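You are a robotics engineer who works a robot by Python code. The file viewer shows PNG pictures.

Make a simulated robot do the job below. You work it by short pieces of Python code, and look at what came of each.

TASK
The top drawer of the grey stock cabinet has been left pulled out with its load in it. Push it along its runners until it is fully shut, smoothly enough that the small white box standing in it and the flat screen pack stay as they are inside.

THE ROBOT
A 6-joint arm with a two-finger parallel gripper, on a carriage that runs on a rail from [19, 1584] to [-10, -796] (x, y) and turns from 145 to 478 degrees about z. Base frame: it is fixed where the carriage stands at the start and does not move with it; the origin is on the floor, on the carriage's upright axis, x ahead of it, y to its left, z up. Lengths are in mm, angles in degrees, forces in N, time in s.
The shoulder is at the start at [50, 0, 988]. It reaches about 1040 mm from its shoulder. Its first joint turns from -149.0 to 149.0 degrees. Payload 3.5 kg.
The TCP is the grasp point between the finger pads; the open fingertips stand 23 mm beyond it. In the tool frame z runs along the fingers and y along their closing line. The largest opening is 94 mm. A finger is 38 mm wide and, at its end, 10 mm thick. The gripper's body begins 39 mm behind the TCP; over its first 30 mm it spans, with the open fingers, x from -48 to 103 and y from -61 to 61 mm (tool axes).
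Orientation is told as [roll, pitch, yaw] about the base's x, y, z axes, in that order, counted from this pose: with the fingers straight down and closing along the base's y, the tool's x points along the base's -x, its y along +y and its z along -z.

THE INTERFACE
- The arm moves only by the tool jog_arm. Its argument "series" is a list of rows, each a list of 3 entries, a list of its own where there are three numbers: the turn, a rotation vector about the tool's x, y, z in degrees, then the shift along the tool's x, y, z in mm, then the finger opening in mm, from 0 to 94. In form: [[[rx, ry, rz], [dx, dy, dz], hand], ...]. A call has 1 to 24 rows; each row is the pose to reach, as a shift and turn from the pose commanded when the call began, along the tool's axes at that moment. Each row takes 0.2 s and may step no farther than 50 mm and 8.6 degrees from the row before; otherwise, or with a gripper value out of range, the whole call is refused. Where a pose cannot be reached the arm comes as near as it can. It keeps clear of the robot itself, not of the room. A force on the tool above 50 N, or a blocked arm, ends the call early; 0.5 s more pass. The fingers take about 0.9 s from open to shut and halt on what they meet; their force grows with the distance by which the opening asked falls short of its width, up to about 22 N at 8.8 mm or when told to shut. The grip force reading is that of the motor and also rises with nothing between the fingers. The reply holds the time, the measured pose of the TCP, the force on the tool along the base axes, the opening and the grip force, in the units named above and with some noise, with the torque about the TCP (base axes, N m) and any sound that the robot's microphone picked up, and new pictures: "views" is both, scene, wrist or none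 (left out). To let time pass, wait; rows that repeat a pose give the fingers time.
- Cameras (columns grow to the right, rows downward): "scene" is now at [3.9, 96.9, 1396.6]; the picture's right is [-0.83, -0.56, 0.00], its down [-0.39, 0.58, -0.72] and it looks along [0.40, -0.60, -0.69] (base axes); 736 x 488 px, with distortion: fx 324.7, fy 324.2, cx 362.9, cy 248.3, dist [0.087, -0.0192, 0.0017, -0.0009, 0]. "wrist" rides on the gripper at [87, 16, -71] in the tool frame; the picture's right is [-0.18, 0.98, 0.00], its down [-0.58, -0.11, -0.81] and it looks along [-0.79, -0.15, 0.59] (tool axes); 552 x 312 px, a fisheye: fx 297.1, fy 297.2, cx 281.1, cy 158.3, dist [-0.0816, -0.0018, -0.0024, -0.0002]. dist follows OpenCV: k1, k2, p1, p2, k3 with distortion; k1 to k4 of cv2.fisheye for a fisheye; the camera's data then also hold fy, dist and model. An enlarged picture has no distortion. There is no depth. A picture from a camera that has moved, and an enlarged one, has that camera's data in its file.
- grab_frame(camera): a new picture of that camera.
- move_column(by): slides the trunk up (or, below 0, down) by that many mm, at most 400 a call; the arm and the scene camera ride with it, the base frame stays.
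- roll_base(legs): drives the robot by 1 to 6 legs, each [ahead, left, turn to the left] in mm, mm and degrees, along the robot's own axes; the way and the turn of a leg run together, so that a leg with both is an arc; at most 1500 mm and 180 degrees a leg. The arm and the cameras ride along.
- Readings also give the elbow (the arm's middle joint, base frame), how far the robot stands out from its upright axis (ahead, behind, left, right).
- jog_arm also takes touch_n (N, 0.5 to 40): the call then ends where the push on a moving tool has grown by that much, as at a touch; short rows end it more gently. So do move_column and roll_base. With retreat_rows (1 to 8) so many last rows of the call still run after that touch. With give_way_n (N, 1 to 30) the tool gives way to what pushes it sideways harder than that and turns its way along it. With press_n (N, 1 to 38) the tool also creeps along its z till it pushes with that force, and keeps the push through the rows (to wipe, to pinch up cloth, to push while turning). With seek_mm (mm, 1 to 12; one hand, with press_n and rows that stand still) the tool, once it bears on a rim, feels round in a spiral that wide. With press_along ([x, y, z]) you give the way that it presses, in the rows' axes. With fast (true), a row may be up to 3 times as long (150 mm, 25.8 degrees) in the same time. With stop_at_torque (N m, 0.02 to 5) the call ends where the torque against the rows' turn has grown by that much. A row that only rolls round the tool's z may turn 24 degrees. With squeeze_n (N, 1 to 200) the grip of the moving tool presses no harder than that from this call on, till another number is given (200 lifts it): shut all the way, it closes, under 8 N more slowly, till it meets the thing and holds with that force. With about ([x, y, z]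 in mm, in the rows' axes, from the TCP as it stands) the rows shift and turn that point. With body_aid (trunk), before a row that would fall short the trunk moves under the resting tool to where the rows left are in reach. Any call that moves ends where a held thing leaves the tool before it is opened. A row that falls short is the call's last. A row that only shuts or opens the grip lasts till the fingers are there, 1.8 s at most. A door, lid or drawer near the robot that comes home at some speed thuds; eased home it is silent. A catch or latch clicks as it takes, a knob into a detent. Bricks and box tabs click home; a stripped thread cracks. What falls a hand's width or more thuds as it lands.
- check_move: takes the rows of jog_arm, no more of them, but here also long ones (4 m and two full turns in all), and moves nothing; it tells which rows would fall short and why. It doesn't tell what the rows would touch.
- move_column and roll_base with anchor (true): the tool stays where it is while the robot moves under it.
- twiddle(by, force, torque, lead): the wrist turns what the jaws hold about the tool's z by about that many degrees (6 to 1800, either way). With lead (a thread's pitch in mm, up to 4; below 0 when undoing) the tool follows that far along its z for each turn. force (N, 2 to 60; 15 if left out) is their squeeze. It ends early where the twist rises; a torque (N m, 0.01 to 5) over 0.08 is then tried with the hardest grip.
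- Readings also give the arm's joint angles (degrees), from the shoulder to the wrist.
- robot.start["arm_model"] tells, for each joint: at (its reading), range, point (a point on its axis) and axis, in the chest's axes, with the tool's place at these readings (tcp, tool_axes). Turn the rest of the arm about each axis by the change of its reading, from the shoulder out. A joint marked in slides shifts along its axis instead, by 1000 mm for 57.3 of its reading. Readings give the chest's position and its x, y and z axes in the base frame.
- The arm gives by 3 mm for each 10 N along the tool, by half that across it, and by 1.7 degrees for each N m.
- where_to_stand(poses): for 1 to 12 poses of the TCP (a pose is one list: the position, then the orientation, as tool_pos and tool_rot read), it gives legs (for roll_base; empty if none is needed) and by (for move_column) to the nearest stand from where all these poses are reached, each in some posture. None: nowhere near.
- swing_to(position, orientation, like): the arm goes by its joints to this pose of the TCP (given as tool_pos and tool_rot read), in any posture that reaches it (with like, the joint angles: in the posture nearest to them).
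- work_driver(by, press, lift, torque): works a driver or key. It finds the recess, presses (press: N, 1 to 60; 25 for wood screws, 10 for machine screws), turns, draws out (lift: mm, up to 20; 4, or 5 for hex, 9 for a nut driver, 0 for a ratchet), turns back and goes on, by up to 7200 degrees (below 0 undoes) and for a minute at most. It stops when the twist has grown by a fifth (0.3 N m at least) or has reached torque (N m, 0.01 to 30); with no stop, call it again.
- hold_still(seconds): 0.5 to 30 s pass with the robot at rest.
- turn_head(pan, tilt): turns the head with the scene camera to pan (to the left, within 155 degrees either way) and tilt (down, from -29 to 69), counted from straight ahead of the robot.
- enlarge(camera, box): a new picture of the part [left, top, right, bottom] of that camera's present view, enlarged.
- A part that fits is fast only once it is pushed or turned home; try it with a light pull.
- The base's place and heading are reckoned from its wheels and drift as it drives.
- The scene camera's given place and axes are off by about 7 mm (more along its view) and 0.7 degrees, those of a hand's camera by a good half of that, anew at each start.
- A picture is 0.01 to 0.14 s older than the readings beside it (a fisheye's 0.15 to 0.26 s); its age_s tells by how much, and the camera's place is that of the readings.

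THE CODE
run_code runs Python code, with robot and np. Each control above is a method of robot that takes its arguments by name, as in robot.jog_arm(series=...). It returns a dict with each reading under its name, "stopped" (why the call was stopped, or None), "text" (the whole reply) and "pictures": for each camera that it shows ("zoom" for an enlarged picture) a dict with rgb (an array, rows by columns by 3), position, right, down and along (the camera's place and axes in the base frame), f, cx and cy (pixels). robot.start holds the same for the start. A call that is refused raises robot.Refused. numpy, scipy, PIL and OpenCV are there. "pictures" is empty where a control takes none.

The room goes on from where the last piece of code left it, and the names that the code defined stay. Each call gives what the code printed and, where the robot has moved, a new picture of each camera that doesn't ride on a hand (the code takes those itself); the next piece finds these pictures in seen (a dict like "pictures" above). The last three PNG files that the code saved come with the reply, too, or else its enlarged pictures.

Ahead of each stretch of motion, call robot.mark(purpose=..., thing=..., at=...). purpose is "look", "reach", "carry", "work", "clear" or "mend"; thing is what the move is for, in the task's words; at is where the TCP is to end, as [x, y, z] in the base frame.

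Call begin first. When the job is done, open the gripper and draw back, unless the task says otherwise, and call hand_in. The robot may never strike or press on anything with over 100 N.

Request:
begin()

```text
The code runs in /workdir/runs/start0.
t: 0.0
tool_pos: [205.0, -545.1, 815.7]
tool_rot: [-0.3, -0.2, 0.0]
wrist_force: [1.2, 0.8, -0.7]
moment: [0.02, -0.01, 0.0]
finger_gap: 94.1
grip_force: 0.0
joint angles: [74.2, 0.0, 5.4, 4.1, 0.1, -89.8, -74.2]
elbow: [176.7, -447.3, 987.1]
trunk travel left (down, up): [-513.0, 457.0]
robot x, y, heading: [0.7, -2.7, 0.1]
stands out: [253.0, 287.0, 1795.0, 1007.0]
chest position: [0.4, -0.4, 987.3]
chest axes: [[1.0, 0.0, 0.0], [0.0, 1.0, 0.0], [0.0, 0.0, 1.0]]
head pan, tilt: [-56.2, 44.0]
at 0 s; pictures: scene
```

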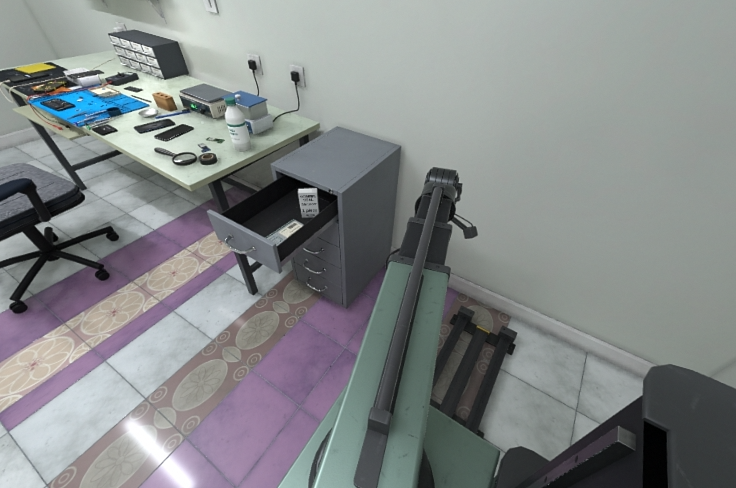

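```python
import pprint
for k,v in robot.start.items():
    if k not in('pictures',): print(k, v)
p=robot.start['pictures']['scene']
print({k:v for k,v in p.items() if k!='rgb'})
r=robot.enlarge(camera='scene', box=[190,110,420,320])
print({k:v for k,v in r['pictures']['zoom'].items() if k!='rgb'}, r['pictures']['zoom']['rgb'].shape)
z0=r['pictures']['zoom']
```

```text
stopped None
text t: 0.0
tool_pos: [205.0, -545.1, 815.7]
tool_rot: [-0.3, -0.2, 0.0]
wrist_force: [1.2, 0.8, -0.7]
moment: [0.02, -0.01, 0.0]
finger_gap: 94.1
grip_force: 0.0
joint angles: [74.2, 0.0, 5.4, 4.1, 0.1, -89.8, -74.2]
elbow: [176.7, -447.3, 987.1]
trunk travel left (down, up): [-513.0, 457.0]
robot x, y, heading: [0.7, -2.7, 0.1]
stands out: [253.0, 287.0, 1795.0, 1007.0]
chest position: [0.4, -0.4, 987.3]
chest axes: [[1.0, 0.0, 0.0], [0.0, 1.0, 0.0], [0.0, 0.0, 1.0]]
head pan, tilt: [-56.2, 44.0]
t 0.0
tool_pos [205.0, -545.1, 815.7]
tool_rot [-0.3, -0.2, 0.0]
wrist_force [1.2, 0.8, -0.7]
moment [0.02, -0.01, 0.0]
finger_gap 94.1
grip_force 0.0
joint angles [74.2, 0.0, 5.4, 4.1, 0.1, -89.8, -74.2]
elbow [176.7, -447.3, 987.1]
trunk travel left (down, up) [-513.0, 457.0]
robot x, y, heading [0.7, -2.7, 0.1]
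stands out [253.0, 287.0, 1795.0, 1007.0]
chest position [0.4, -0.4, 987.3]
chest axes [[1.0, 0.0, 0.0], [0.0, 1.0, 0.0], [0.0, 0.0, 1.0]]
head pan, tilt [-56.2, 44.0]
arm_model {'at': [74.16, 0.0, 5.36, 4.13, 0.06, -89.82, -74.17], 'range': [[-147.0, 147.0], [0.0, 0.0], [0.0, 14.0], [0.0, 14.0], [-164.0, 164.0], [-115.0, 115.0], [-172.0, 172.0]], 'point': [[50.0, 0.0, -110.0], [50.0, 0.0, 0.0], [152.0, -359.4, 0.0], [177.1, -448.0, 0.0], [177.1, -448.0, 0.0], [204.4, -544.2, 0.0], [204.5, -544.3, -65.0]], 'axis': [[0.0, 0.0, -1.0], [0.0, 0.0, 0.0], [0.273, -0.962, 0.0], [0.273, -0.962, 0.0], [0.273, -0.962, 0.0], [-0.962, -0.273, -0.001], [0.0019, -0.0027, -1.0]], 'slides': [False, False, True, True, False, False, False], 'tcp': [204.7, -544.6, -172.0], 'tool_axes': [[-1.0, -0.0002, -0.0019], [-0.0002, 1.0, -0.0027], [0.0019, -0.0027, -1.0]]}
{'position': array([   3.9,   96.9, 1396.6]), 'right': array([-0.8312, -0.556 ,  0.    ]), 'down': array([-0.3863,  0.5776, -0.7191]), 'along': array([ 0.3998, -0.5978, -0.6949]), 'f': 324.7, 'cx': 362.9, 'cy': 248.3, 'fy': 324.2, 'dist': array([ 0.087 , -0.0192,  0.0017, -0.0009,  0.    ]), 'model': 'radial', 'age_s': 0.019}
{'position': array([   3.9,   96.9, 1396.6]), 'right': array([-0.8312, -0.556 ,  0.    ]), 'down': array([-0.3863,  0.5776, -0.7191]), 'along': array([ 0.3998, -0.5978, -0.6949]), 'f': 760.2, 'cx': 498.9, 'cy': 319.5, 'age_s': 0.019} (486, 736, 3)
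at 0 s; pictures: 002_zoom.png
```

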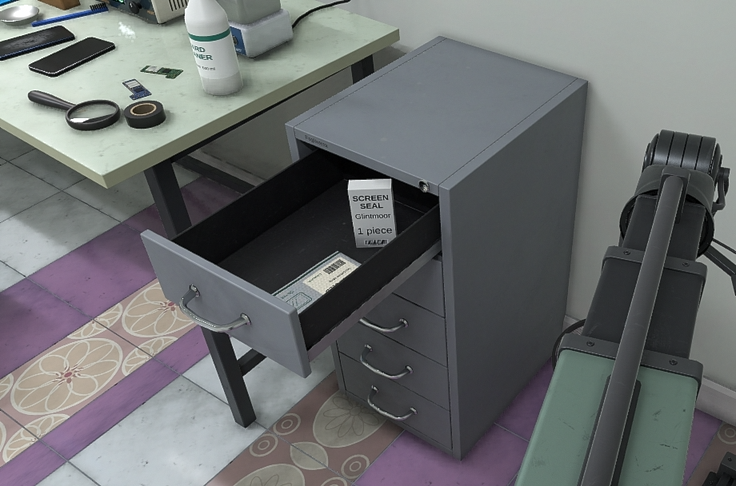

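```python
from PIL import Image
import cv2
def ray(p,u,v):
    if 'dist' in p and p.get('model')=='radial':
        K=np.array([[p['f'],0,p['cx']],[0,p['fy'],p['cy']],[0,0,1.]])
        x,y=cv2.undistortPoints(np.array([[[u,v]]],float),K,np.array(p['dist'],float))[0,0]
    elif 'dist' in p:
        K=np.array([[p['f'],0,p['cx']],[0,p['fy'],p['cy']],[0,0,1.]])
        x,y=cv2.fisheye.undistortPoints(np.array([[[u,v]]],float),K,np.array(p['dist'],float)[:4])[0,0]
    else:
        x=(u-p['cx'])/p['f']; y=(v-p['cy'])/p.get('fy',p['f'])
    d=np.array(p['along'])+x*np.array(p['right'])+y*np.array(p['down'])
    return np.array(p['position'],float), d/np.linalg.norm(d)
def onz(p,u,v,z):
    o,d=ray(p,u,v); return o+d*(z-o[2])/d[2]
def onplane(p,u,v,P,n):
    o,d=ray(p,u,v); return o+d*np.dot(np.array(P)-o,n)/np.dot(d,n)
np.set_printoptions(precision=1,suppress=True)
b=onz(z0,461,461,0);print('front near floor',b)
print('front far floor',onz(z0,340,391,0))
for z in (550,600,620,650,700):
    print(z,[onz(z0,u,v,z) for u,v in [(446,189),(286,124),(440,36),(588,81)]])
zs={}
for n,box in dict(a=[195,195,305,280],b=[260,165,350,245],c=[280,235,380,315]).items():
    zs[n]=robot.enlarge(camera='scene',box=box)['pictures']['zoom']
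```

```text
front near floor [ 626.3 -682.6    0. ]
front far floor [ 987.8 -685.6    0. ]
550 [array([ 780.1, -878.3,  550. ]), array([1219. , -883.6,  550. ]), array([ 1210.7, -1431. ,   550. ]), array([  768., -1426.,   550.])]
600 [array([ 734.3, -820.7,  600. ]), array([1147.2, -825.7,  600. ]), array([ 1139.4, -1340.7,   600. ]), array([  722.9, -1336. ,   600. ])]
620 [array([ 715.9, -797.7,  620. ]), array([1118.5, -802.5,  620. ]), array([ 1110.9, -1304.6,   620. ]), array([  704.8, -1300.1,   620. ])]
650 [array([ 688.4, -763.1,  650. ]), array([1075.4, -767.8,  650. ]), array([ 1068.1, -1250.5,   650. ]), array([  677.8, -1246.1,   650. ])]
700 [array([ 642.6, -705.5,  700. ]), array([1003.7, -709.9,  700. ]), array([  996.8, -1160.3,   700. ]), array([  632.6, -1156.2,   700. ])]
at 0 s; pictures: 003_zoom.png, 004_zoom.png, 005_zoom.png
```

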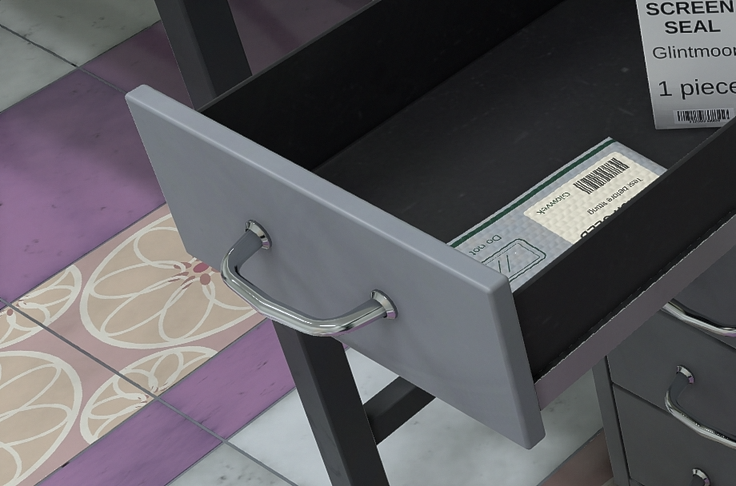

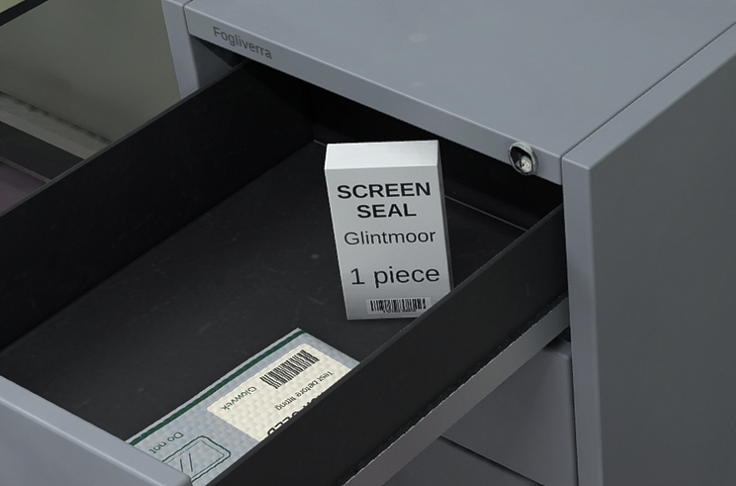

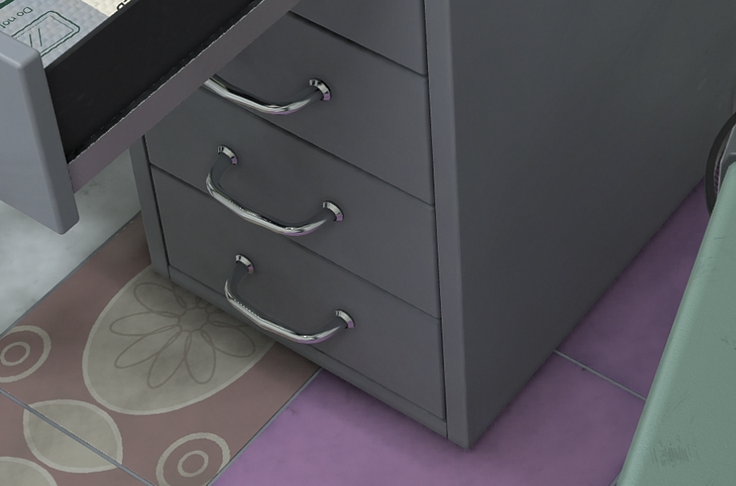

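```python
a,bb,c=zs['a'],zs['b'],zs['c']
fb=onz(c,468,449,0);print('floor corner',fb, onz(c,447,438,0), onz(c,153,272,0), onz(c,705,178,0))
for z in (710,715,720):
    print(z,onz(bb,590,168,z),onz(bb,562,157,z),onz(bb,185,6,z),[onz(z0,u,v,z) for u,v in [(446,189),(286,124),(440,36),(588,81)]])
ax=np.array([-0.0125,-1,0]);ax/=np.linalg.norm(ax)
sx=np.array([1,-0.0125,0]);sx/=np.linalg.norm(sx)
for off in (16,20,24):
    P=fb+sx*off
    pts=[onplane(a,u,v,P,sx) for u,v in [(490,292),(508,279),(529,449),(545,436)]]
    print(off,pts)
    F=pts[0]
    print('  far', onz(a,126,94,F[2]), onplane(a,126,94,F,ax),onplane(a,188,252,F,ax),'handle feet',onplane(a,259,235,F,ax),onplane(a,384,305,F,ax))
print('lower handle feet',[onplane(c,u,v,fb,ax) for u,v in [(320,90),(228,155),(333,211),(244,264),(345,320)]])
print('gaps',[onplane(c,u,v,fb,ax) for u,v in [(427,75),(434,205),(440,319),(445,421)]])
print('top opening',[onplane(bb,u,v,fb,ax) for u,v in [(562,185),(190,35),(570,340)]])
```

```text
floor corner [ 626.7 -682.9    0. ] [ 648.3 -682.1   -0. ] [ 984.1 -681.2   -0. ] [  621.5 -1066.7     0. ]
710 [ 627.6 -696.   710. ] [ 648.8 -696.   710. ] [ 968.7 -698.   710. ] [array([ 633.4, -694. ,  710. ]), array([ 989.3, -698.3,  710. ]), array([  982.6, -1142.2,   710. ]), array([  623.6, -1138.2,   710. ])]
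715 [ 623.  -690.3  715. ] [ 644.1 -690.2  715. ] [ 961.7 -692.2  715. ] [array([ 628.8, -688.2,  715. ]), array([ 982.2, -692.5,  715. ]), array([  975.5, -1133.2,   715. ]), array([  619.1, -1129.2,   715. ])]
720 [ 618.5 -684.5  720. ] [ 639.4 -684.4  720. ] [ 954.6 -686.4  720. ] [array([ 624.3, -682.5,  720. ]), array([ 975. , -686.7,  720. ]), array([  968.3, -1124.2,   720. ]), array([  614.6, -1120.2,   720. ])]
16 [array([ 646.8, -359.2,  694.8]), array([ 646.6, -372.6,  694.1]), array([ 646.8, -357.5,  567.6]), array([ 646.6, -370.6,  567.1])]
  far [ 959.4 -362.   694.8] [ 961.9 -363.2  693. ] [ 965.7 -363.2  559.4] handle feet [ 866.8 -362.   624.8] [ 753.8 -360.6  626.4]
20 [array([ 650.8, -362. ,  690.4]), array([ 650.6, -375.5,  689.8]), array([ 650.8, -360.3,  562.5]), array([ 650.6, -373.5,  561.9])]
  far [ 965.3 -364.8  690.4] [ 967.8 -366.   688.6] [ 971.7 -366.   554.2] handle feet [ 872.1 -364.8  620.1] [ 758.4 -363.4  621.6]
24 [array([ 654.7, -364.8,  686.1]), array([ 654.6, -378.4,  685.4]), array([ 654.7, -363.1,  557.4]), array([ 654.6, -376.4,  556.8])]
  far [ 971.2 -367.6  686.1] [ 973.7 -368.8  684.3] [ 977.6 -368.9  549.1] handle feet [ 877.4 -367.6  615.3] [ 763.  -366.2  616.9]
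lower handle feet [array([ 749.5, -684.4,  359.3]), array([ 862.6, -685.8,  222.1]), array([ 751.3, -684.4,  223.3]), array([ 866.1, -685.9,   83. ]), array([ 752.8, -684.5,   85.1])]
gaps [array([ 644. , -683.1,  432.3]), array([ 645.8, -683.1,  295.8]), array([ 647.7, -683.2,  159.6]), array([ 650.1, -683.2,   21.7])]
top opening [array([ 639.7, -683.1,  700.5]), array([ 956.4, -687. ,  697.3]), array([ 641.5, -683.1,  578.4])]
at 0 s; pictures: none, as the robot has not moved
```

```python
from scipy.spatial.transform import Rotation as Rot
R0=np.diag([-1.,1,-1])
def Rof(rpy): return Rot.from_euler('xyz',rpy,degrees=True).as_matrix()@R0
def rpyof(R): return Rot.from_matrix(R@R0.T).as_euler('xyz',degrees=True)
def row(p0,Ra,p,R,g):
    return [list(map(float,Rot.from_matrix(Ra.T@R).as_rotvec(degrees=True))),list(map(float,Ra.T@(np.array(p)-p0))),float(g)]
p0=np.array(robot.start['tool_pos']);Ra=Rof(robot.start['tool_rot'])
rp=[-65,0,8]
Rp=Rof(rp);print(np.round(Rp,2).tolist())
pre=np.array([775,-310,675.]);end=np.array([771,-668,675.])
print(robot.check_move(series=[row(p0,Ra,pre,Rp,0),row(p0,Ra,end,Rp,0)])['text'])
print(robot.where_to_stand(poses=[list(pre)+rp,list(end)+rp])['text'])
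print(robot.check_move(series=[row(p0,Ra,p0-[0,0,d],Ra,0) for d in (10,20,40,60,100,200)])['text'])
w=robot.grab_frame(camera='wrist')['pictures']['wrist']
Image.fromarray(w['rgb']).save('w0.png')
print('table',[onz(z0,106,176,z) for z in (720,750)])
print('box',[onz(bb,347,319,z) for z in (575,585)])
for z in (575,585):
    B=onz(bb,347,319,z); print(onplane(bb,325,168,B,ax))
```

```text
[[-0.99, -0.06, 0.13], [-0.14, 0.42, -0.9], [0.0, -0.91, -0.42]]
would fall short: row 1, 2 (row 1: the arm can't take that pose from this posture; short by 626.0 mm and 64.0 degrees; no clear posture reaches the last pose from here; with body_aid the robot looks for a place from which the rows are in reach)
legs: None
by: None
would fall short: row 1, 2, 3, 4, 5, 6 (row 1: the arm can't take that pose from this posture; short by 10.0 mm and 0.0 degrees; the last pose is in reach with the trunk moved by -200.0 mm; with body_aid the robot looks for a place from which the rows are in reach)
table [array([1095.7, -410.7,  720. ]), array([1047.3, -388.2,  750. ])]
box [array([ 780. , -621.9,  575. ]), array([ 770.6, -613.1,  585. ])]
[ 777.3 -621.8  695.3]
[ 767.9 -613.1  703.8]
at 0 s; pictures: scene, w0.png
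```

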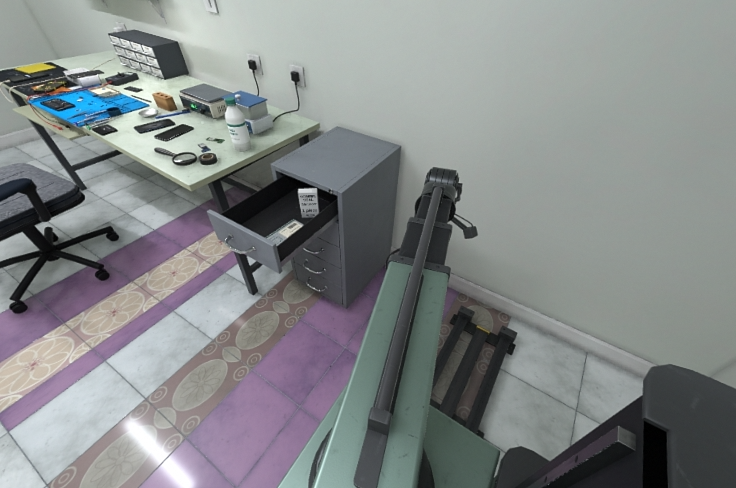

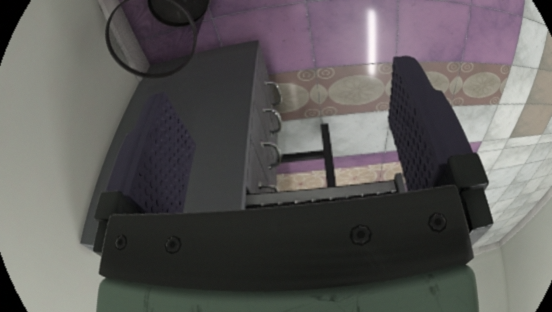

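```python
L=172.0
def wristc(p,R): return np.array(p)-L*R[:,2]
W0=wristc(p0,Ra);print(W0)
for rp in ([-65,0,8],[-65,0,0],[-70,0,10]):
  Rp=Rof(rp)
  for X in (760,780,800):
    zz=W0[2]+L*Rp[2,2]
    pre=np.array([X,-300,zz]);end=np.array([X-4,-672,zz])
    print(rp,X,round(zz),np.linalg.norm((wristc(end,Rp)-[50,0,0])[:2]).round(),robot.check_move(series=[row(p0,Ra,pre,Rp,0),row(p0,Ra,end,Rp,0)])['text'])
# drawer floor
for xx in (935,945,950):
    print(xx,onplane(bb,315,140,[xx,-680,0],sx),onplane(bb,0,352,[xx,-680,0],sx),'wall top',onplane(bb,245,62,[xx,-680,0],sx),onplane(bb,0,216,[xx,-680,0],sx))
wz=robot.enlarge(camera='wrist',box=[220,110,440,230])['pictures']['zoom']
print({k:v for k,v in wz.items() if k!='rgb'})
```

```text
[ 204.4 -544.2  987.7]
[-65, 0, 8] 760 915 858.0 would fall short: row 1, 2 (row 1: the arm can't take that pose from this posture; short by 603.0 mm and 64.0 degrees; another posture of the arm reaches the last pose; with body_aid the robot looks for a place from which the rows are in reach)
[-65, 0, 8] 780 915 874.0 would fall short: row 1, 2 (row 1: the arm can't take that pose from this posture; short by 621.0 mm and 64.0 degrees; no clear posture reaches the last pose from here; with body_aid the robot looks for a place from which the rows are in reach)
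[-65, 0, 8] 800 915 890.0 would fall short: row 1, 2 (row 1: the arm can't take that pose from this posture; short by 640.0 mm and 63.0 degrees; no clear posture reaches the last pose from here; with body_aid the robot looks for a place from which the rows are in reach)
[-65, 0, 0] 760 915 875.0 would fall short: row 1, 2 (row 1: the arm can't take that pose from this posture; short by 603.0 mm and 64.0 degrees; no clear posture reaches the last pose from here; with body_aid the robot looks for a place from which the rows are in reach)
[-65, 0, 0] 780 915 891.0 would fall short: row 1, 2 (row 1: the arm can't take that pose from this posture; short by 621.0 mm and 64.0 degrees; no clear posture reaches the last pose from here; with body_aid the robot looks for a place from which the rows are in reach)
[-65, 0, 0] 800 915 907.0 would fall short: row 1, 2 (row 1: the arm can't take that pose from this posture; short by 640.0 mm and 63.0 degrees; no clear posture reaches the last pose from here; with body_aid the robot looks for a place from which the rows are in reach)
[-70, 0, 10] 760 929 850.0 would fall short: row 1, 2 (row 1: the arm can't take that pose from this posture; short by 606.0 mm and 69.0 degrees; another posture of the arm reaches the last pose; with body_aid the robot looks for a place from which the rows are in reach)
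[-70, 0, 10] 780 929 866.0 would fall short: row 1, 2 (row 1: the arm can't take that pose from this posture; short by 623.0 mm and 69.0 degrees; no clear posture reaches the last pose from here; with body_aid the robot looks for a place from which the rows are in reach)
[-70, 0, 10] 800 929 882.0 would fall short: row 1, 2 (row 1: the arm can't take that pose from this posture; short by 642.0 mm and 69.0 degrees; no clear posture reaches the last pose from here; with body_aid the robot looks for a place from which the rows are in reach)
935 [ 934.  -762.2  580.7] [ 937.7 -466.7  580.9] wall top [ 934.6 -711.   671.7] [ 937.3 -495.6  670.6]
945 [ 943.9 -771.3  572. ] [ 947.6 -472.6  572.2] wall top [ 944.5 -719.6  664. ] [ 947.2 -501.9  662.9]
950 [ 948.8 -775.9  567.7] [ 952.6 -475.6  567.9] wall top [ 949.5 -723.9  660.2] [ 952.2 -505.   659. ]
{'position': array([ 116.3, -529.3,  885.9]), 'right': array([ 0.2,  1. , -0. ]), 'down': array([ 0.6, -0.1,  0.8]), 'along': array([ 0.8, -0.1, -0.6]), 'f': 653.0, 'cx': 140.1, 'cy': 244.4, 'age_s': 0.201}
at 0 s; pictures: scene, 020_zoom.png
```

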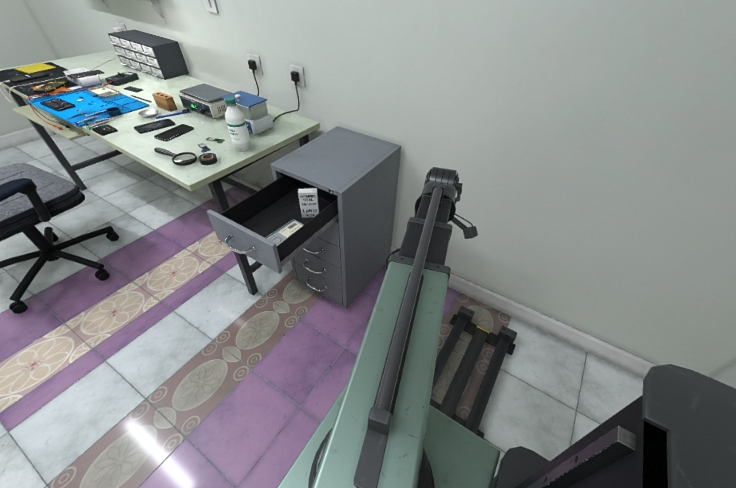

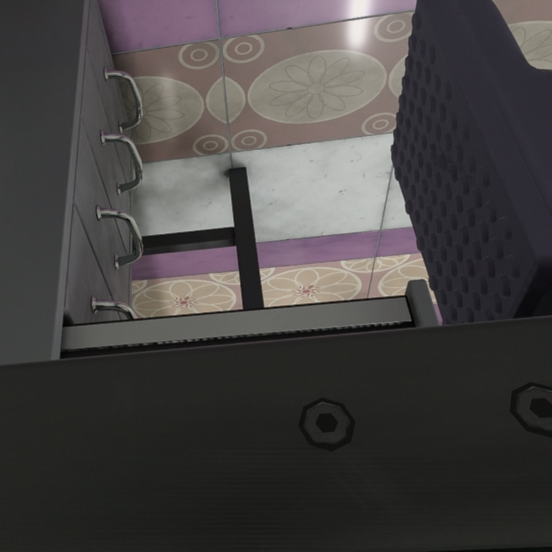

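```python
def tri(*obs):
    A=np.zeros((3,3));b=np.zeros(3);rs=[ray(*o) for o in obs]
    for o,d in rs:
        M=np.eye(3)-np.outer(d,d);A+=M;b+=M@o
    X=np.linalg.solve(A,b)
    return X,[round(float(np.linalg.norm(np.cross(X-o,d))),1) for o,d in rs]
print(tri((wz,426,281),(a,529,449)),tri((wz,408,282),(a,545,436)))
print(tri((wz,95,305),(c,320,90)),tri((wz,99,212),(c,333,211)),tri((wz,106,73),(c,345,320)),tri((wz,103,137),(c,333,211)),tri((wz,99,212),(c,320,90)))
rp=[-65,0,8];Rp=Rof(rp)
zz=W0[2]+L*Rp[2,2]
pre=np.array([752,-295,zz]);end=pre+ax*375
W1=wristc(pre,Rp)
S=np.array([50.4,-0.4])
def pol(W): d=W[:2]-S; return np.hypot(*d),np.arctan2(d[1],d[0])
def approach(N=20):
    r0,t0=pol(W0);r1,t1=pol(W1)
    rv=Rot.from_matrix(Ra.T@Rp).as_rotvec()
    rows=[];pts=[]
    for i in range(1,N+1):
        s=0.5-0.5*np.cos(np.pi*i/N)
        r=r0+(r1-r0)*s;t=t0+(t1-t0)*s
        W=np.array([S[0]+r*np.cos(t),S[1]+r*np.sin(t),W0[2]])
        R=Ra@Rot.from_rotvec(rv*s).as_matrix()
        p=W+L*R[:,2];pts.append(p)
        rows.append(row(p0,Ra,p,R,max(0,94*(1-i/12))))
    return rows,np.array(pts)
rows,pts=approach(22)
print(pts,np.linalg.norm(np.diff(pts,axis=0),axis=1).max())
print(robot.check_move(series=rows+[row(p0,Ra,end,Rp,0)])['text'])
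```

```text
(array([ 656.1, -364.2,  558.9]), [2.3, 2.3]) (array([ 657.8, -379. ,  556.6]), [2.8, 2.8])
(array([ 699.5, -655.2,  482.5]), [52.8, 52.8]) (array([ 725.8, -669.5,  327. ]), [50.1, 50.1]) (array([ 777.8, -710.1,   44.3]), [1.7, 1.7]) (array([ 774.5, -708.3,  191.2]), [2.8, 2.8]) (array([ 770.8, -706.9,  334.8]), [3.8, 3.8])
[[ 208.3 -545.9  815.7]
 [ 218.  -548.   815.8]
 [ 234.1 -551.1  816. ]
 [ 256.2 -554.7  816.5]
 [ 283.9 -557.8  817.5]
 [ 316.7 -559.8  819.1]
 [ 353.6 -559.5  821.7]
 [ 393.7 -556.1  825.3]
 [ 435.8 -548.9  830. ]
 [ 478.8 -537.5  835.9]
 [ 521.2 -521.6  842.9]
 [ 561.9 -501.4  850.8]
 [ 599.7 -477.6  859.5]
 [ 633.9 -451.1  868.5]
 [ 663.7 -423.   877.5]
 [ 688.9 -394.7  886.2]
 [ 709.5 -367.8  894.3]
 [ 725.6 -343.5  901.4]
 [ 737.5 -323.1  907.2]
 [ 745.7 -307.8  911.5]
 [ 750.4 -298.2  914.1]
 [ 752.  -295.   915. ]] 46.08201773135075
would fall short: row 23 (row 23: the arm can't take that pose from this posture; short by 165.0 mm and 0.0 degrees; another posture of the arm reaches the last pose; with body_aid the robot looks for a place from which the rows are in reach)
at 0 s; pictures: scene
```

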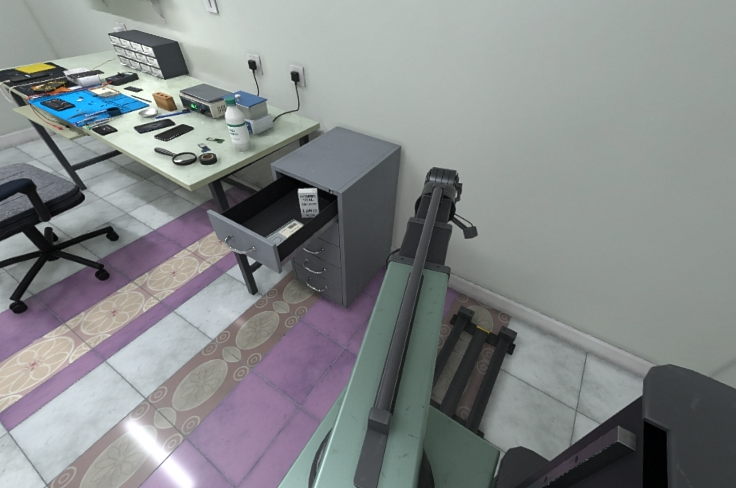

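```python
for rp,X in (([-65,0,8],752),([-65,0,8],720),([-65,0,8],700),([-65,0,0],700)):
    Rp=Rof(rp);zz=W0[2]+L*Rp[2,2]
    pre=np.array([X,-295,zz]);W1=wristc(pre,Rp)
    rows,pts=approach(14)
    rr=rows+[row(p0,Ra,pre+ax*d,Rp,0) for d in np.linspace(37.5,375,10)]
    print(rp,X,pol(wristc(pre+ax*375,Rp))[0],robot.check_move(series=rr)['text'])
```

```text
[-65, 0, 8] 752 849.3251052759099 every row is in reach
[-65, 0, 8] 720 824.1135785819273 every row is in reach
[-65, 0, 8] 700 808.6003186819771 every row is in reach
[-65, 0, 0] 700 824.4911596615497 every row is in reach
at 0 s; pictures: scene
```

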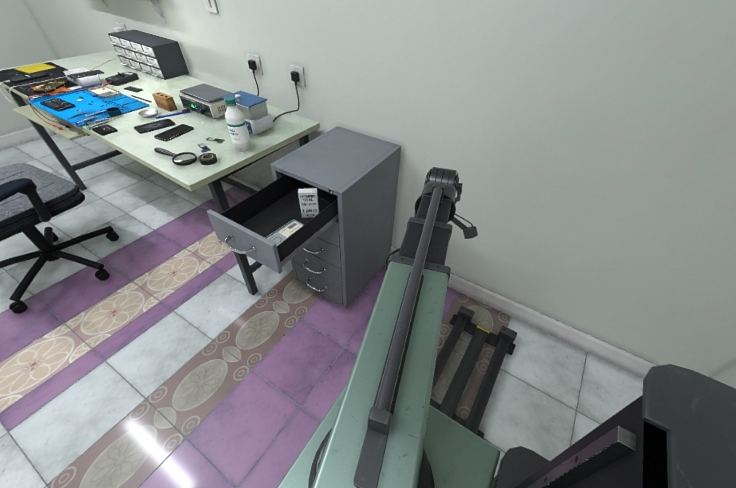

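```python
rp=[-65,0,8];Rp=Rof(rp);zz=W0[2]+L*Rp[2,2]
pre=np.array([752,-295,zz]);W1=wristc(pre,Rp)
rows,pts=approach(22)
robot.mark(purpose='reach',thing='top drawer of the grey stock cabinet',at=[752,-295,672])
r=robot.jog_arm(series=rows,views='both');print(r['text'])
w1=r['pictures']['wrist'];Image.fromarray(w1['rgb']).resize((1104,624),Image.LANCZOS).save('w1.png')
```

```text
t: 3.1
tool_pos: [591.3, -486.4, 857.4]
tool_rot: [-40.4, -0.9, 5.1]
wrist_force: [0.4, 0.2, 1.3]
moment: [-0.01, 0.0, 0.0]
finger_gap: 0.1
grip_force: 17.8
joint angles: [35.4, 0.0, 7.6, 6.5, -32.5, -64.5, -32.5]
elbow: [498.5, -317.9, 988.0]
out of reach, approached as far as the arm can: row 13 (row 13: the arm can't take that pose from this posture; short by 12.0 mm and 1.0 degrees)
joints allow a turn about the tool's z of: [200.0, -140.0]
trunk travel left (down, up): [-513.0, 457.0]
robot x, y, heading: [0.7, -2.7, 0.1]
stands out: [636.0, 287.0, 1795.0, 1007.0]
chest position: [0.4, -0.4, 987.7]
chest axes: [[1.0, -0.0001, 0.0], [0.0001, 1.0, 0.0], [0.0, 0.0, 1.0]]
head pan, tilt: [-56.2, 44.0]
at 3 s; pictures: scene, w1.png
```

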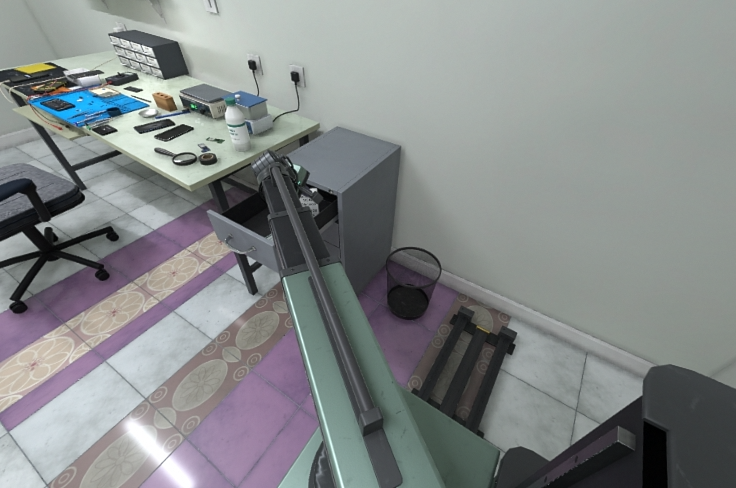

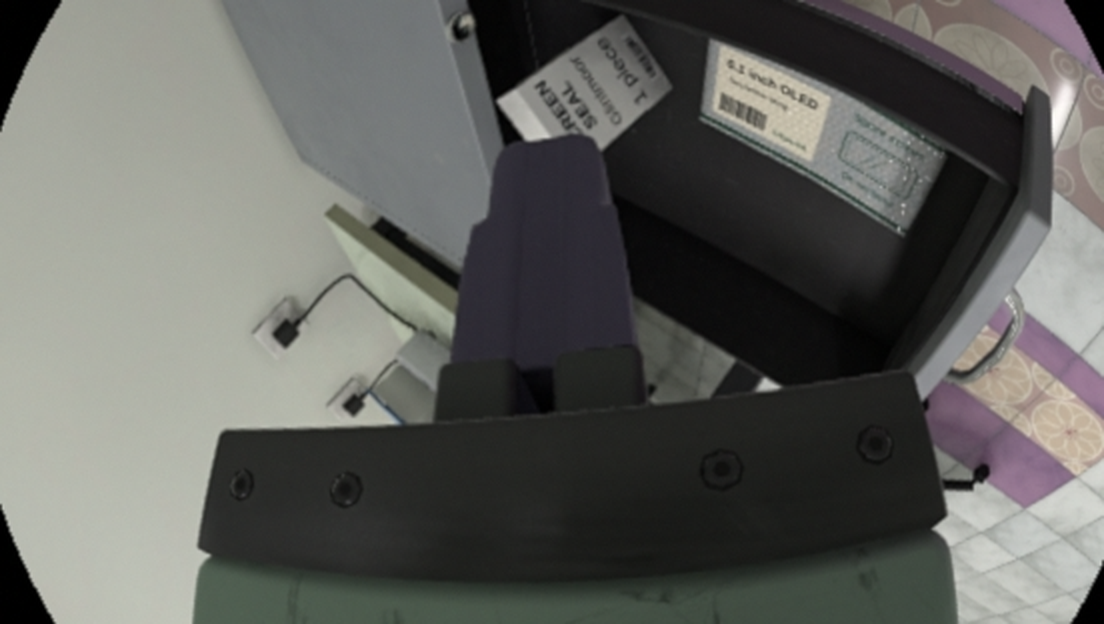

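```python
w1=robot.grab_frame(camera='wrist')['pictures']['wrist']
wz1=robot.enlarge(camera='wrist',box=[215,0,365,100])['pictures']['zoom']
wz2=robot.enlarge(camera='wrist',box=[400,30,552,210])['pictures']['zoom']
p1=np.array(r['tool_pos']);R1=Rof(r['tool_rot']);print(wristc(p1,R1))
```

```text
[ 579.3 -375.5  988.4]
at 3 s; pictures: 032_zoom.png, 033_zoom.png
```

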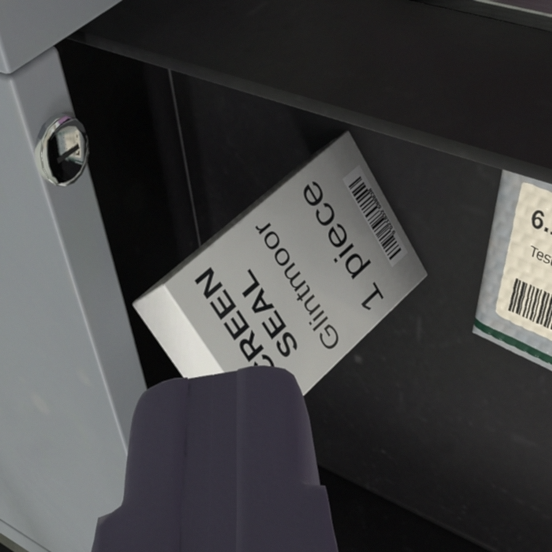

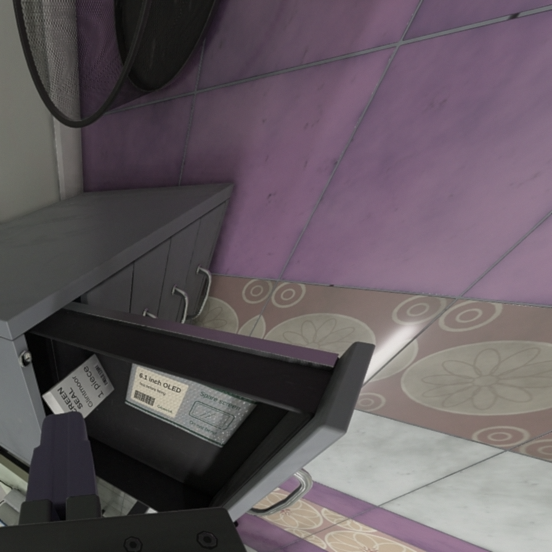

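```python
print('box bottom left',tri((wz1,428,275),(bb,347,319)))
print('box top right front',tri((wz1,163,286),(bb,437,165)))
print('box top right back',tri((wz1,133,304),(bb,438,140)))
print('opening top near',tri((wz1,56,46),(bb,562,185)))
print('cab top near',tri((wz1,10,73),(bb,562,157)))
print('lock',tri((wz1,65,150),(bb,522,158)))
print('front top near',tri((wz2,346,431),(a,490,292)),tri((wz2,375,345),(a,529,449)))
def arc(pa,Ra_,pb,Rb,N,g=0):
    Wa=wristc(pa,Ra_);Wb=wristc(pb,Rb)
    r0,t0=pol(Wa);r1,t1=pol(Wb)
    rv=Rot.from_matrix(Ra_.T@Rb).as_rotvec();rows=[];pts=[]
    v=np.minimum(1,np.minimum(np.arange(1,N+1),np.arange(N,0,-1))/4);ss=np.cumsum(v)/v.sum()
    for s in ss:
        r_=r0+(r1-r0)*s;t=t0+(t1-t0)*s
        W=np.array([S[0]+r_*np.cos(t),S[1]+r_*np.sin(t),Wa[2]])
        R=Ra_@Rot.from_rotvec(rv*s).as_matrix();p=W+L*R[:,2];pts.append(p)
        rows.append(row(pa,Ra_,p,R,g))
    return rows,np.array(pts)
rows,pts=arc(p1,R1,pre,Rp,14)
print(np.linalg.norm(np.diff(pts,axis=0),axis=1).max(),pts[-1])
print(robot.check_move(series=rows)['text'])
```

```text
box bottom left (array([ 841.8, -684.9,  502. ]), [5.6, 5.6])
box top right front (array([ 546.7, -485. ,  859.2]), [5.9, 5.9])
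box top right back (array([ 633.4, -581.8,  788.2]), [6.9, 6.9])
opening top near (array([ 592.7, -625.3,  754.9]), [2.4, 2.4])
cab top near (array([ 593.7, -628.1,  769.4]), [0.6, 0.6])
lock (array([ 597.6, -598.8,  782.7]), [0.3, 0.3])
front top near (array([ 651. , -366.2,  682.4]), [5.3, 5.3]) (array([ 650.3, -366.5,  553.1]), [6.7, 6.7])
24.39290226877637 [ 752.  -295.   915.7]
would fall short: row 5, 6, 7, 8, 9, 10, 11, 12 (row 5: the arm can't take that pose from this posture; short by 24.0 mm and 2.0 degrees; no clear posture reaches the last pose from here; with body_aid the robot looks for a place from which the rows are in reach)
at 3 s; pictures: scene
```

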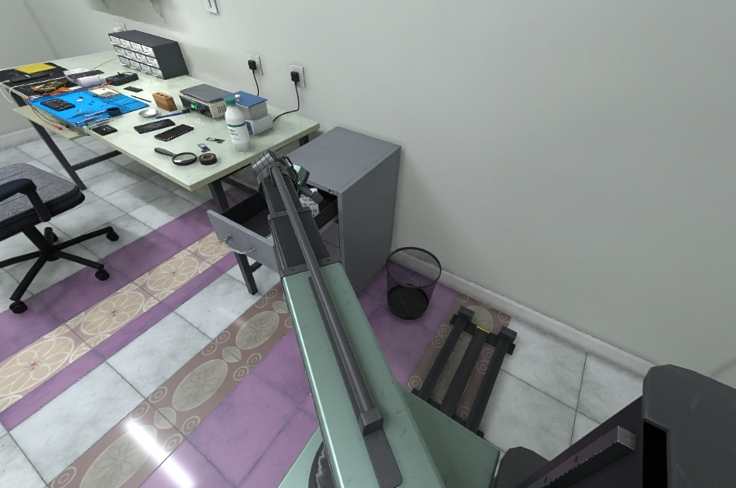

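```python
am=robot.start['arm_model']
def fk(q):
    T=np.eye(4)
    for i in range(7):
        axv=np.array(am['axis'][i],float)
        if np.linalg.norm(axv)==0: continue
        axv/=np.linalg.norm(axv);d=np.radians(q[i]-am['at'][i]);M=np.eye(4)
        if am['slides'][i]: M[:3,3]=axv*d*1000
        else:
            Rr=Rot.from_rotvec(axv*d).as_matrix();P=np.array(am['point'][i]);M[:3,:3]=Rr;M[:3,3]=P-Rr@P
        T=T@M
    return T[:3,:3]@np.array(am['tcp'])+T[:3,3],T[:3,:3]@np.array(am['tool_axes']).T
pf,Rf=fk(r['joint angles']);print(pf+r['chest position'],rpyof(Rf).round(2).tolist())
def ok(rows): return robot.check_move(series=rows)['text'].startswith('every')
for d in ([20,0,0],[150,0,0],[0,200,0]):
    out=[]
    for dz in (-3,-2,-1.5,-1,-.5,0,.5,1,1.5,2,3):
        D=np.array(d,float)+[0,0,dz]
        out.append((dz,ok([row(p1,R1,p1+D*s,R1,0) for s in np.linspace(.125,1,8)])))
    print(d,[o[0] for o in out if o[1]])
```

```text
[ 589.1 -485.6  856.7] [-40.41, -1.01, 5.02]
[20, 0, 0] [1, 1.5, 2, 3]
[150, 0, 0] [1, 1.5, 2, 3]
[0, 200, 0] [3]
at 3 s; pictures: scene
```

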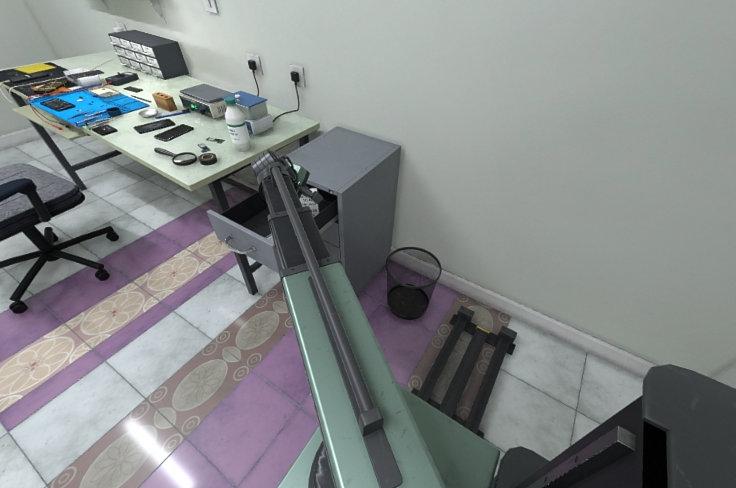

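```python
def band(f,inside,lo=-12,hi=12,n=7):
    assert f(inside)
    a_,b_=lo,inside
    for _ in range(n):
        m=(a_+b_)/2
        if f(m): b_=m
        else: a_=m
    l=b_;a_,b_=inside,hi
    for _ in range(n):
        m=(a_+b_)/2
        if f(m): a_=m
        else: b_=m
    return round(l,2),round(a_,2)
def addz(rows,R,dzs):
    return [[rw[0],list(map(float,np.array(rw[1])+R.T@np.array([0,0,dz]))),rw[2]] for rw,dz in zip(rows,dzs)]
b0=band(lambda dz: ok([row(p1,R1,p1+[20,0,dz],R1,0)]),2);print(b0)
c0=np.mean(b0)
rows,pts=arc(p1,R1,pre,Rp,14)
fr=np.linalg.norm(pts-p1,axis=1);fr/=fr[-1]
b1=band(lambda e: ok(addz(rows,R1,c0+fr*e)),0.5);print(b1)
```

```text
(-2.38, 3.17)
Traceback (most recent call last):
  File "code12", line 21, in <module>
    b1=band(lambda e: ok(addz(rows,R1,c0+fr*e)),0.5);print(b1)
  File "code12", line 3, in band
    assert f(inside)
           ~^^^^^^^^
AssertionError
at 3 s; pictures: scene
```

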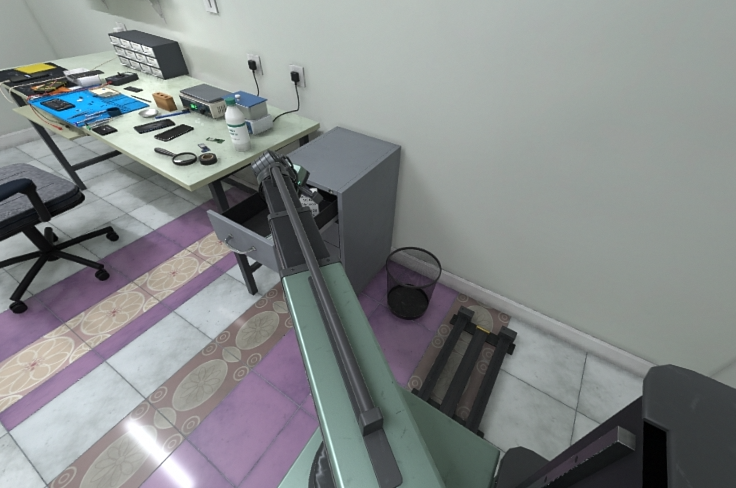

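```python
def ck(rows): return robot.check_move(series=rows)['text'][:170]
for dz in (-3,-2,-1,-.5,0,.5,1,2,3,4):
    print(dz,'1row',ck([row(p1,R1,p1+[20,0,dz],R1,0)]))
for dz in (-2,-1,0,.5,1,2):
    print(dz,'8 const',ck([row(p1,R1,p1+[20*s,0,dz],R1,0) for s in np.linspace(.125,1,8)]))
for c_ in (-1,0,0.5,1,2):
  for e in (-2,-1,0,1,2,3):
    print(c_,e,ck(addz(rows,R1,c_+fr*e))[:60])
```

```text
-3 1row would fall short: row 1 (row 1: the arm can't take that pose from this posture; short by 10.0 mm and 0.0 degrees; no clear posture reaches the last pose from here; with b
-2 1row every row is in reach
-1 1row every row is in reach
-0.5 1row every row is in reach
0 1row every row is in reach
0.5 1row every row is in reach
1 1row every row is in reach
2 1row every row is in reach
3 1row every row is in reach
4 1row would fall short: row 1 (row 1: the arm can't take that pose from this posture; short by 11.0 mm and 0.0 degrees; another posture of the arm reaches the last pose; with b
-2 8 const would fall short: row 2, 3, 4, 5, 6, 7, 8 (row 2: the arm can't take that pose from this posture; short by 4.0 mm and 0.0 degrees; no clear posture reaches the last pose 
-1 8 const would fall short: row 3, 4, 5, 6, 7, 8 (row 3: the arm can't take that pose from this posture; short by 4.0 mm and 0.0 degrees; no clear posture reaches the last pose fro
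0 8 const would fall short: row 5, 6, 7, 8 (row 5: the arm can't take that pose from this posture; short by 4.0 mm and 0.0 degrees; no clear posture reaches the last pose from here
0.5 8 const every row is in reach
1 8 const every row is in reach
2 8 const every row is in reach
-1 -2 would fall short: row 3, 4, 5, 6, 7, 8, 9, 10, 11, 12, 13, 1
-1 -1 would fall short: row 3, 4, 5, 6, 7, 8, 9, 10, 11, 12, 13, 1
-1 0 would fall short: row 3, 4, 5, 6, 7, 8, 9, 10, 11, 12, 13 (r
-1 1 would fall short: row 3, 4, 5, 6, 7, 8, 9, 10, 11, 12 (row 3
-1 2 would fall short: row 3, 4, 5, 6, 7, 8, 9, 10, 11 (row 3: th
-1 3 would fall short: row 3, 5, 6, 7 (row 3: the arm can't take 
0 -2 would fall short: row 4, 5, 6, 7, 8, 9, 10, 11, 12, 13, 14 (
0 -1 would fall short: row 5, 6, 7, 8, 9, 10, 11, 12, 13 (row 5: 
0 0 would fall short: row 5, 6, 7, 8, 9, 10, 11, 12 (row 5: the 
0 1 would fall short: row 5, 6, 7, 9 (row 5: the arm can't take 
0 2 would fall short: row 5, 6 (row 5: the arm can't take that p
0 3 every row is in reach
0.5 -2 would fall short: row 5, 6, 7, 8, 9, 10, 11, 12, 13, 14 (row
0.5 -1 would fall short: row 5, 6, 7, 8, 9, 10, 11, 12, 13 (row 5: 
0.5 0 would fall short: row 5, 6, 7, 9, 11 (row 5: the arm can't t
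0.5 1 would fall short: row 5, 6 (row 5: the arm can't take that p
0.5 2 every row is in reach
0.5 3 every row is in reach
1 -2 would fall short: row 5, 6, 7, 8, 9, 10, 11, 12, 13 (row 5: 
1 -1 would fall short: row 5, 6, 7, 9, 10, 11, 12 (row 5: the arm
1 0 would fall short: row 9 (row 9: the arm can't take that pose
1 1 every row is in reach
1 2 every row is in reach
1 3 every row is in reach
2 -2 would fall short: row 9, 10, 11, 12 (row 9: the arm can't ta
2 -1 every row is in reach
2 0 every row is in reach
2 1 every row is in reach
2 2 every row is in reach
2 3 every row is in reach
at 3 s; pictures: scene
```

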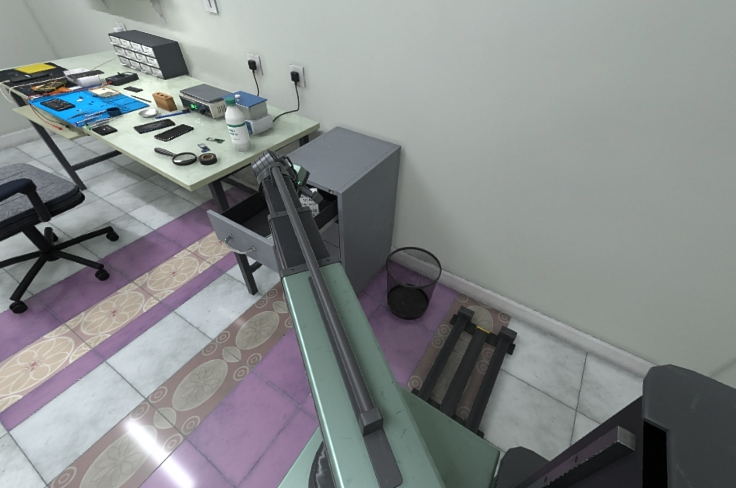

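```python
print([dz for dz in np.arange(-1,8,.5) if ok([row(p1,R1,p1+[20*s,0,dz],R1,0) for s in np.linspace(.125,1,8)])])
for c_ in (1,1.5,2,2.5,3,4):
    print(c_,[e for e in range(-4,10) if ok(addz(rows,R1,c_+fr*e))])
```

```text
[np.float64(0.5), np.float64(1.0), np.float64(1.5), np.float64(2.0), np.float64(2.5), np.float64(3.0), np.float64(3.5)]
1 [1, 2, 3, 4]
1.5 [0, 1, 2, 3, 4]
2 [-1, 0, 1, 2, 3]
2.5 [-2, -1, 0, 1, 2, 3]
3 [-2, -1, 0, 1, 2]
4 []
at 3 s; pictures: scene
```

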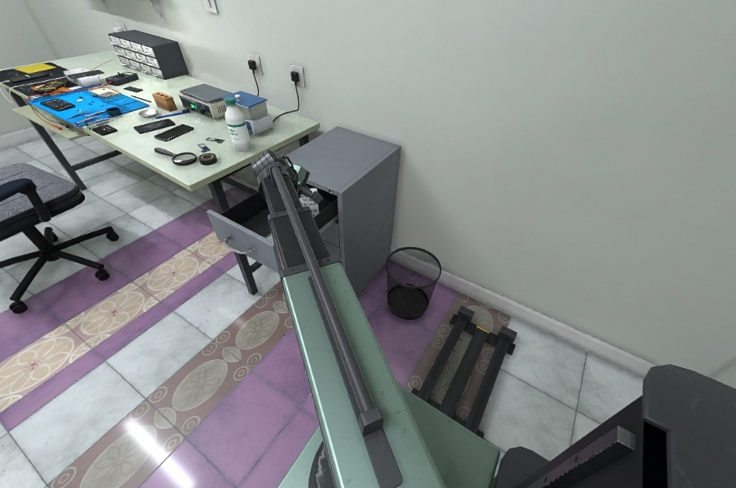

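```python
robot.mark(purpose='reach',thing='top drawer of the grey stock cabinet',at=[752,-295,668])
r=robot.jog_arm(series=addz(rows,R1,2.2+fr*0.8),views='wrist');print(r['text'])
w2=robot.grab_frame(camera='wrist')['pictures']['wrist'];Image.fromarray(w2['rgb']).resize((1104,624),Image.LANCZOS).save('w2.png')
```

```text
t: 6.3
tool_pos: [752.5, -289.7, 914.7]
tool_rot: [-65.2, -0.2, 8.1]
wrist_force: [-0.6, -0.4, -0.5]
moment: [0.01, 0.03, 0.0]
finger_gap: 0.1
grip_force: 17.1
joint angles: [11.3, 0.0, 8.9, 7.9, -64.0, -72.4, -8.3]
elbow: [628.5, -116.7, 985.5]
joints allow a turn about the tool's z of: [180.0, -160.0]
trunk travel left (down, up): [-513.0, 457.0]
robot x, y, heading: [0.7, -2.7, 0.1]
stands out: [794.0, 287.0, 1795.0, 1007.0]
chest position: [0.4, -0.4, 987.1]
chest axes: [[1.0, 0.0, 0.0], [0.0, 1.0, 0.0], [0.0, 0.0, 1.0]]
head pan, tilt: [-56.2, 44.0]
at 6 s; pictures: scene, w2.png
```

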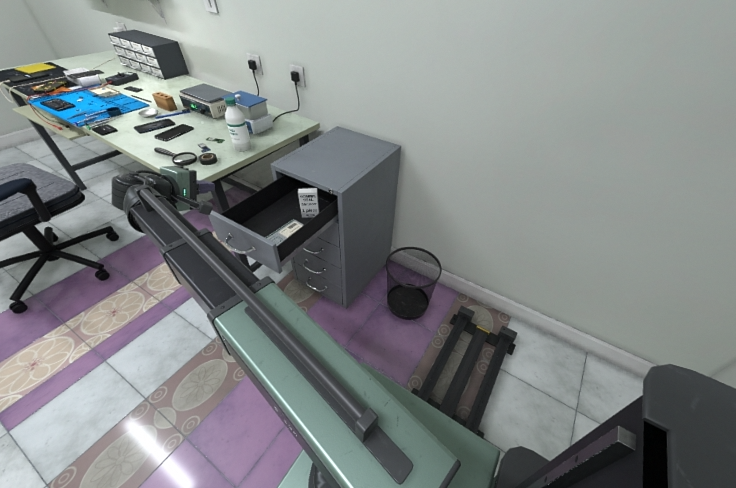

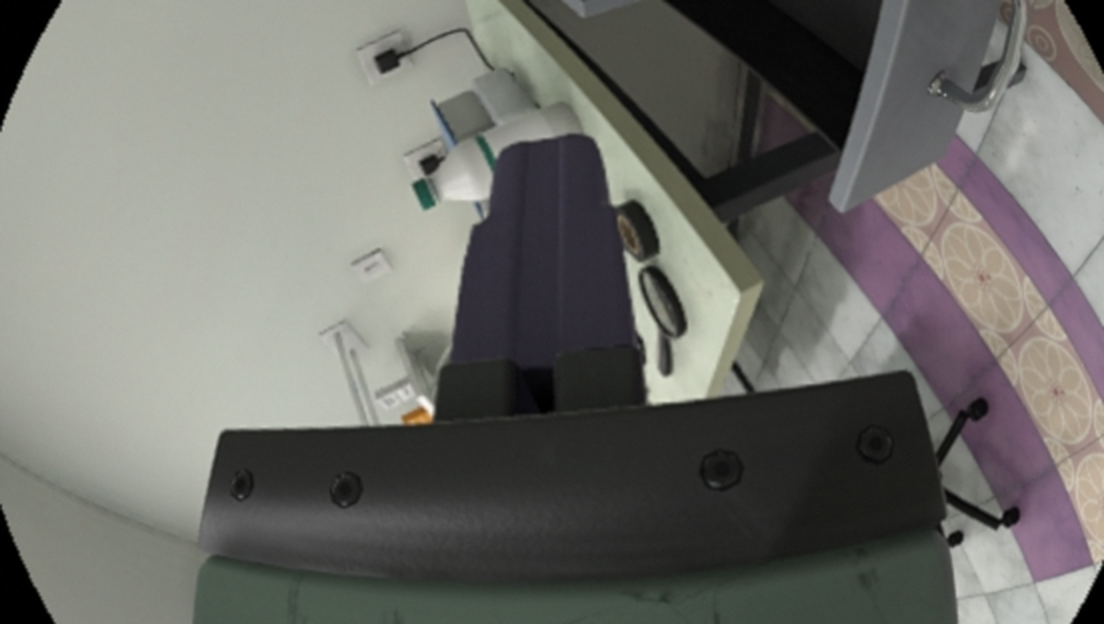

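```python
print('far top front',tri((w2,842/2,211/2),(a,126,94)))
print('far foot',tri((w2,938/2,86/2),(a,259,235)))
print('far bottom',tri((w2,941/2,159/2),(a,188,252)))
print('near top front',tri((w1,1049/2,226/2),(a,490,292)))
print('table corner',tri((w2,741/2,291/2),(z0,105,176)))
for z in (618,626): print('bar',onz(a,275,312,z),onz(w2,1016/2,40/2,z))
```

```text
far top front (array([ 888.1, -336.5,  745.1]), [7.9, 7.9])
far foot (array([ 842.9, -357.1,  646.5]), [7.4, 7.4])
far bottom (array([ 962.5, -371. ,  559.2]), [8.4, 8.4])
near top front (array([ 651.9, -366.5,  681.9]), [5.0, 5.0])
table corner (array([1067.5, -403. ,  738.3]), [6.4, 6.4])
bar [ 811.6 -325.   618. ] [ 785.6 -336.3  618. ]
bar [ 803.3 -320.7  626. ] [ 782.2 -333.6  626. ]
at 6 s; pictures: none, as the robot has not moved
```

```python
robot.mark(purpose='reach',thing='top drawer of the grey stock cabinet',at=[752,-290,667])
r=robot.move_column(by=-248);print(r['text'])
w3=robot.grab_frame(camera='wrist')['pictures']['wrist'];Image.fromarray(w3['rgb']).resize((1104,624),Image.LANCZOS).save('w3.png')
z3=robot.enlarge(camera='scene',box=[120,50,370,215])['pictures']['zoom'];Image.fromarray(z3['rgb']).save('z3.png')
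```

```text
t: 9.5
tool_pos: [751.2, -290.2, 667.5]
tool_rot: [-65.1, -0.2, 8.1]
wrist_force: [0.4, 0.6, -0.2]
moment: [-0.03, 0.01, 0.04]
finger_gap: 0.1
grip_force: 17.3
joint angles: [11.4, 0.0, 8.9, 7.9, -63.8, -72.3, -8.4]
elbow: [628.6, -117.0, 737.9]
trunk travel left (down, up): [-265.0, 705.0]
robot x, y, heading: [0.7, -2.7, 0.1]
stands out: [794.0, 287.0, 1795.0, 1007.0]
chest position: [0.2, -0.2, 738.8]
chest axes: [[1.0, 0.0, 0.0], [0.0, 1.0, 0.0], [0.0, 0.0, 1.0]]
head pan, tilt: [-56.2, 44.0]
at 9 s; pictures: scene, w3.png, z3.png
```

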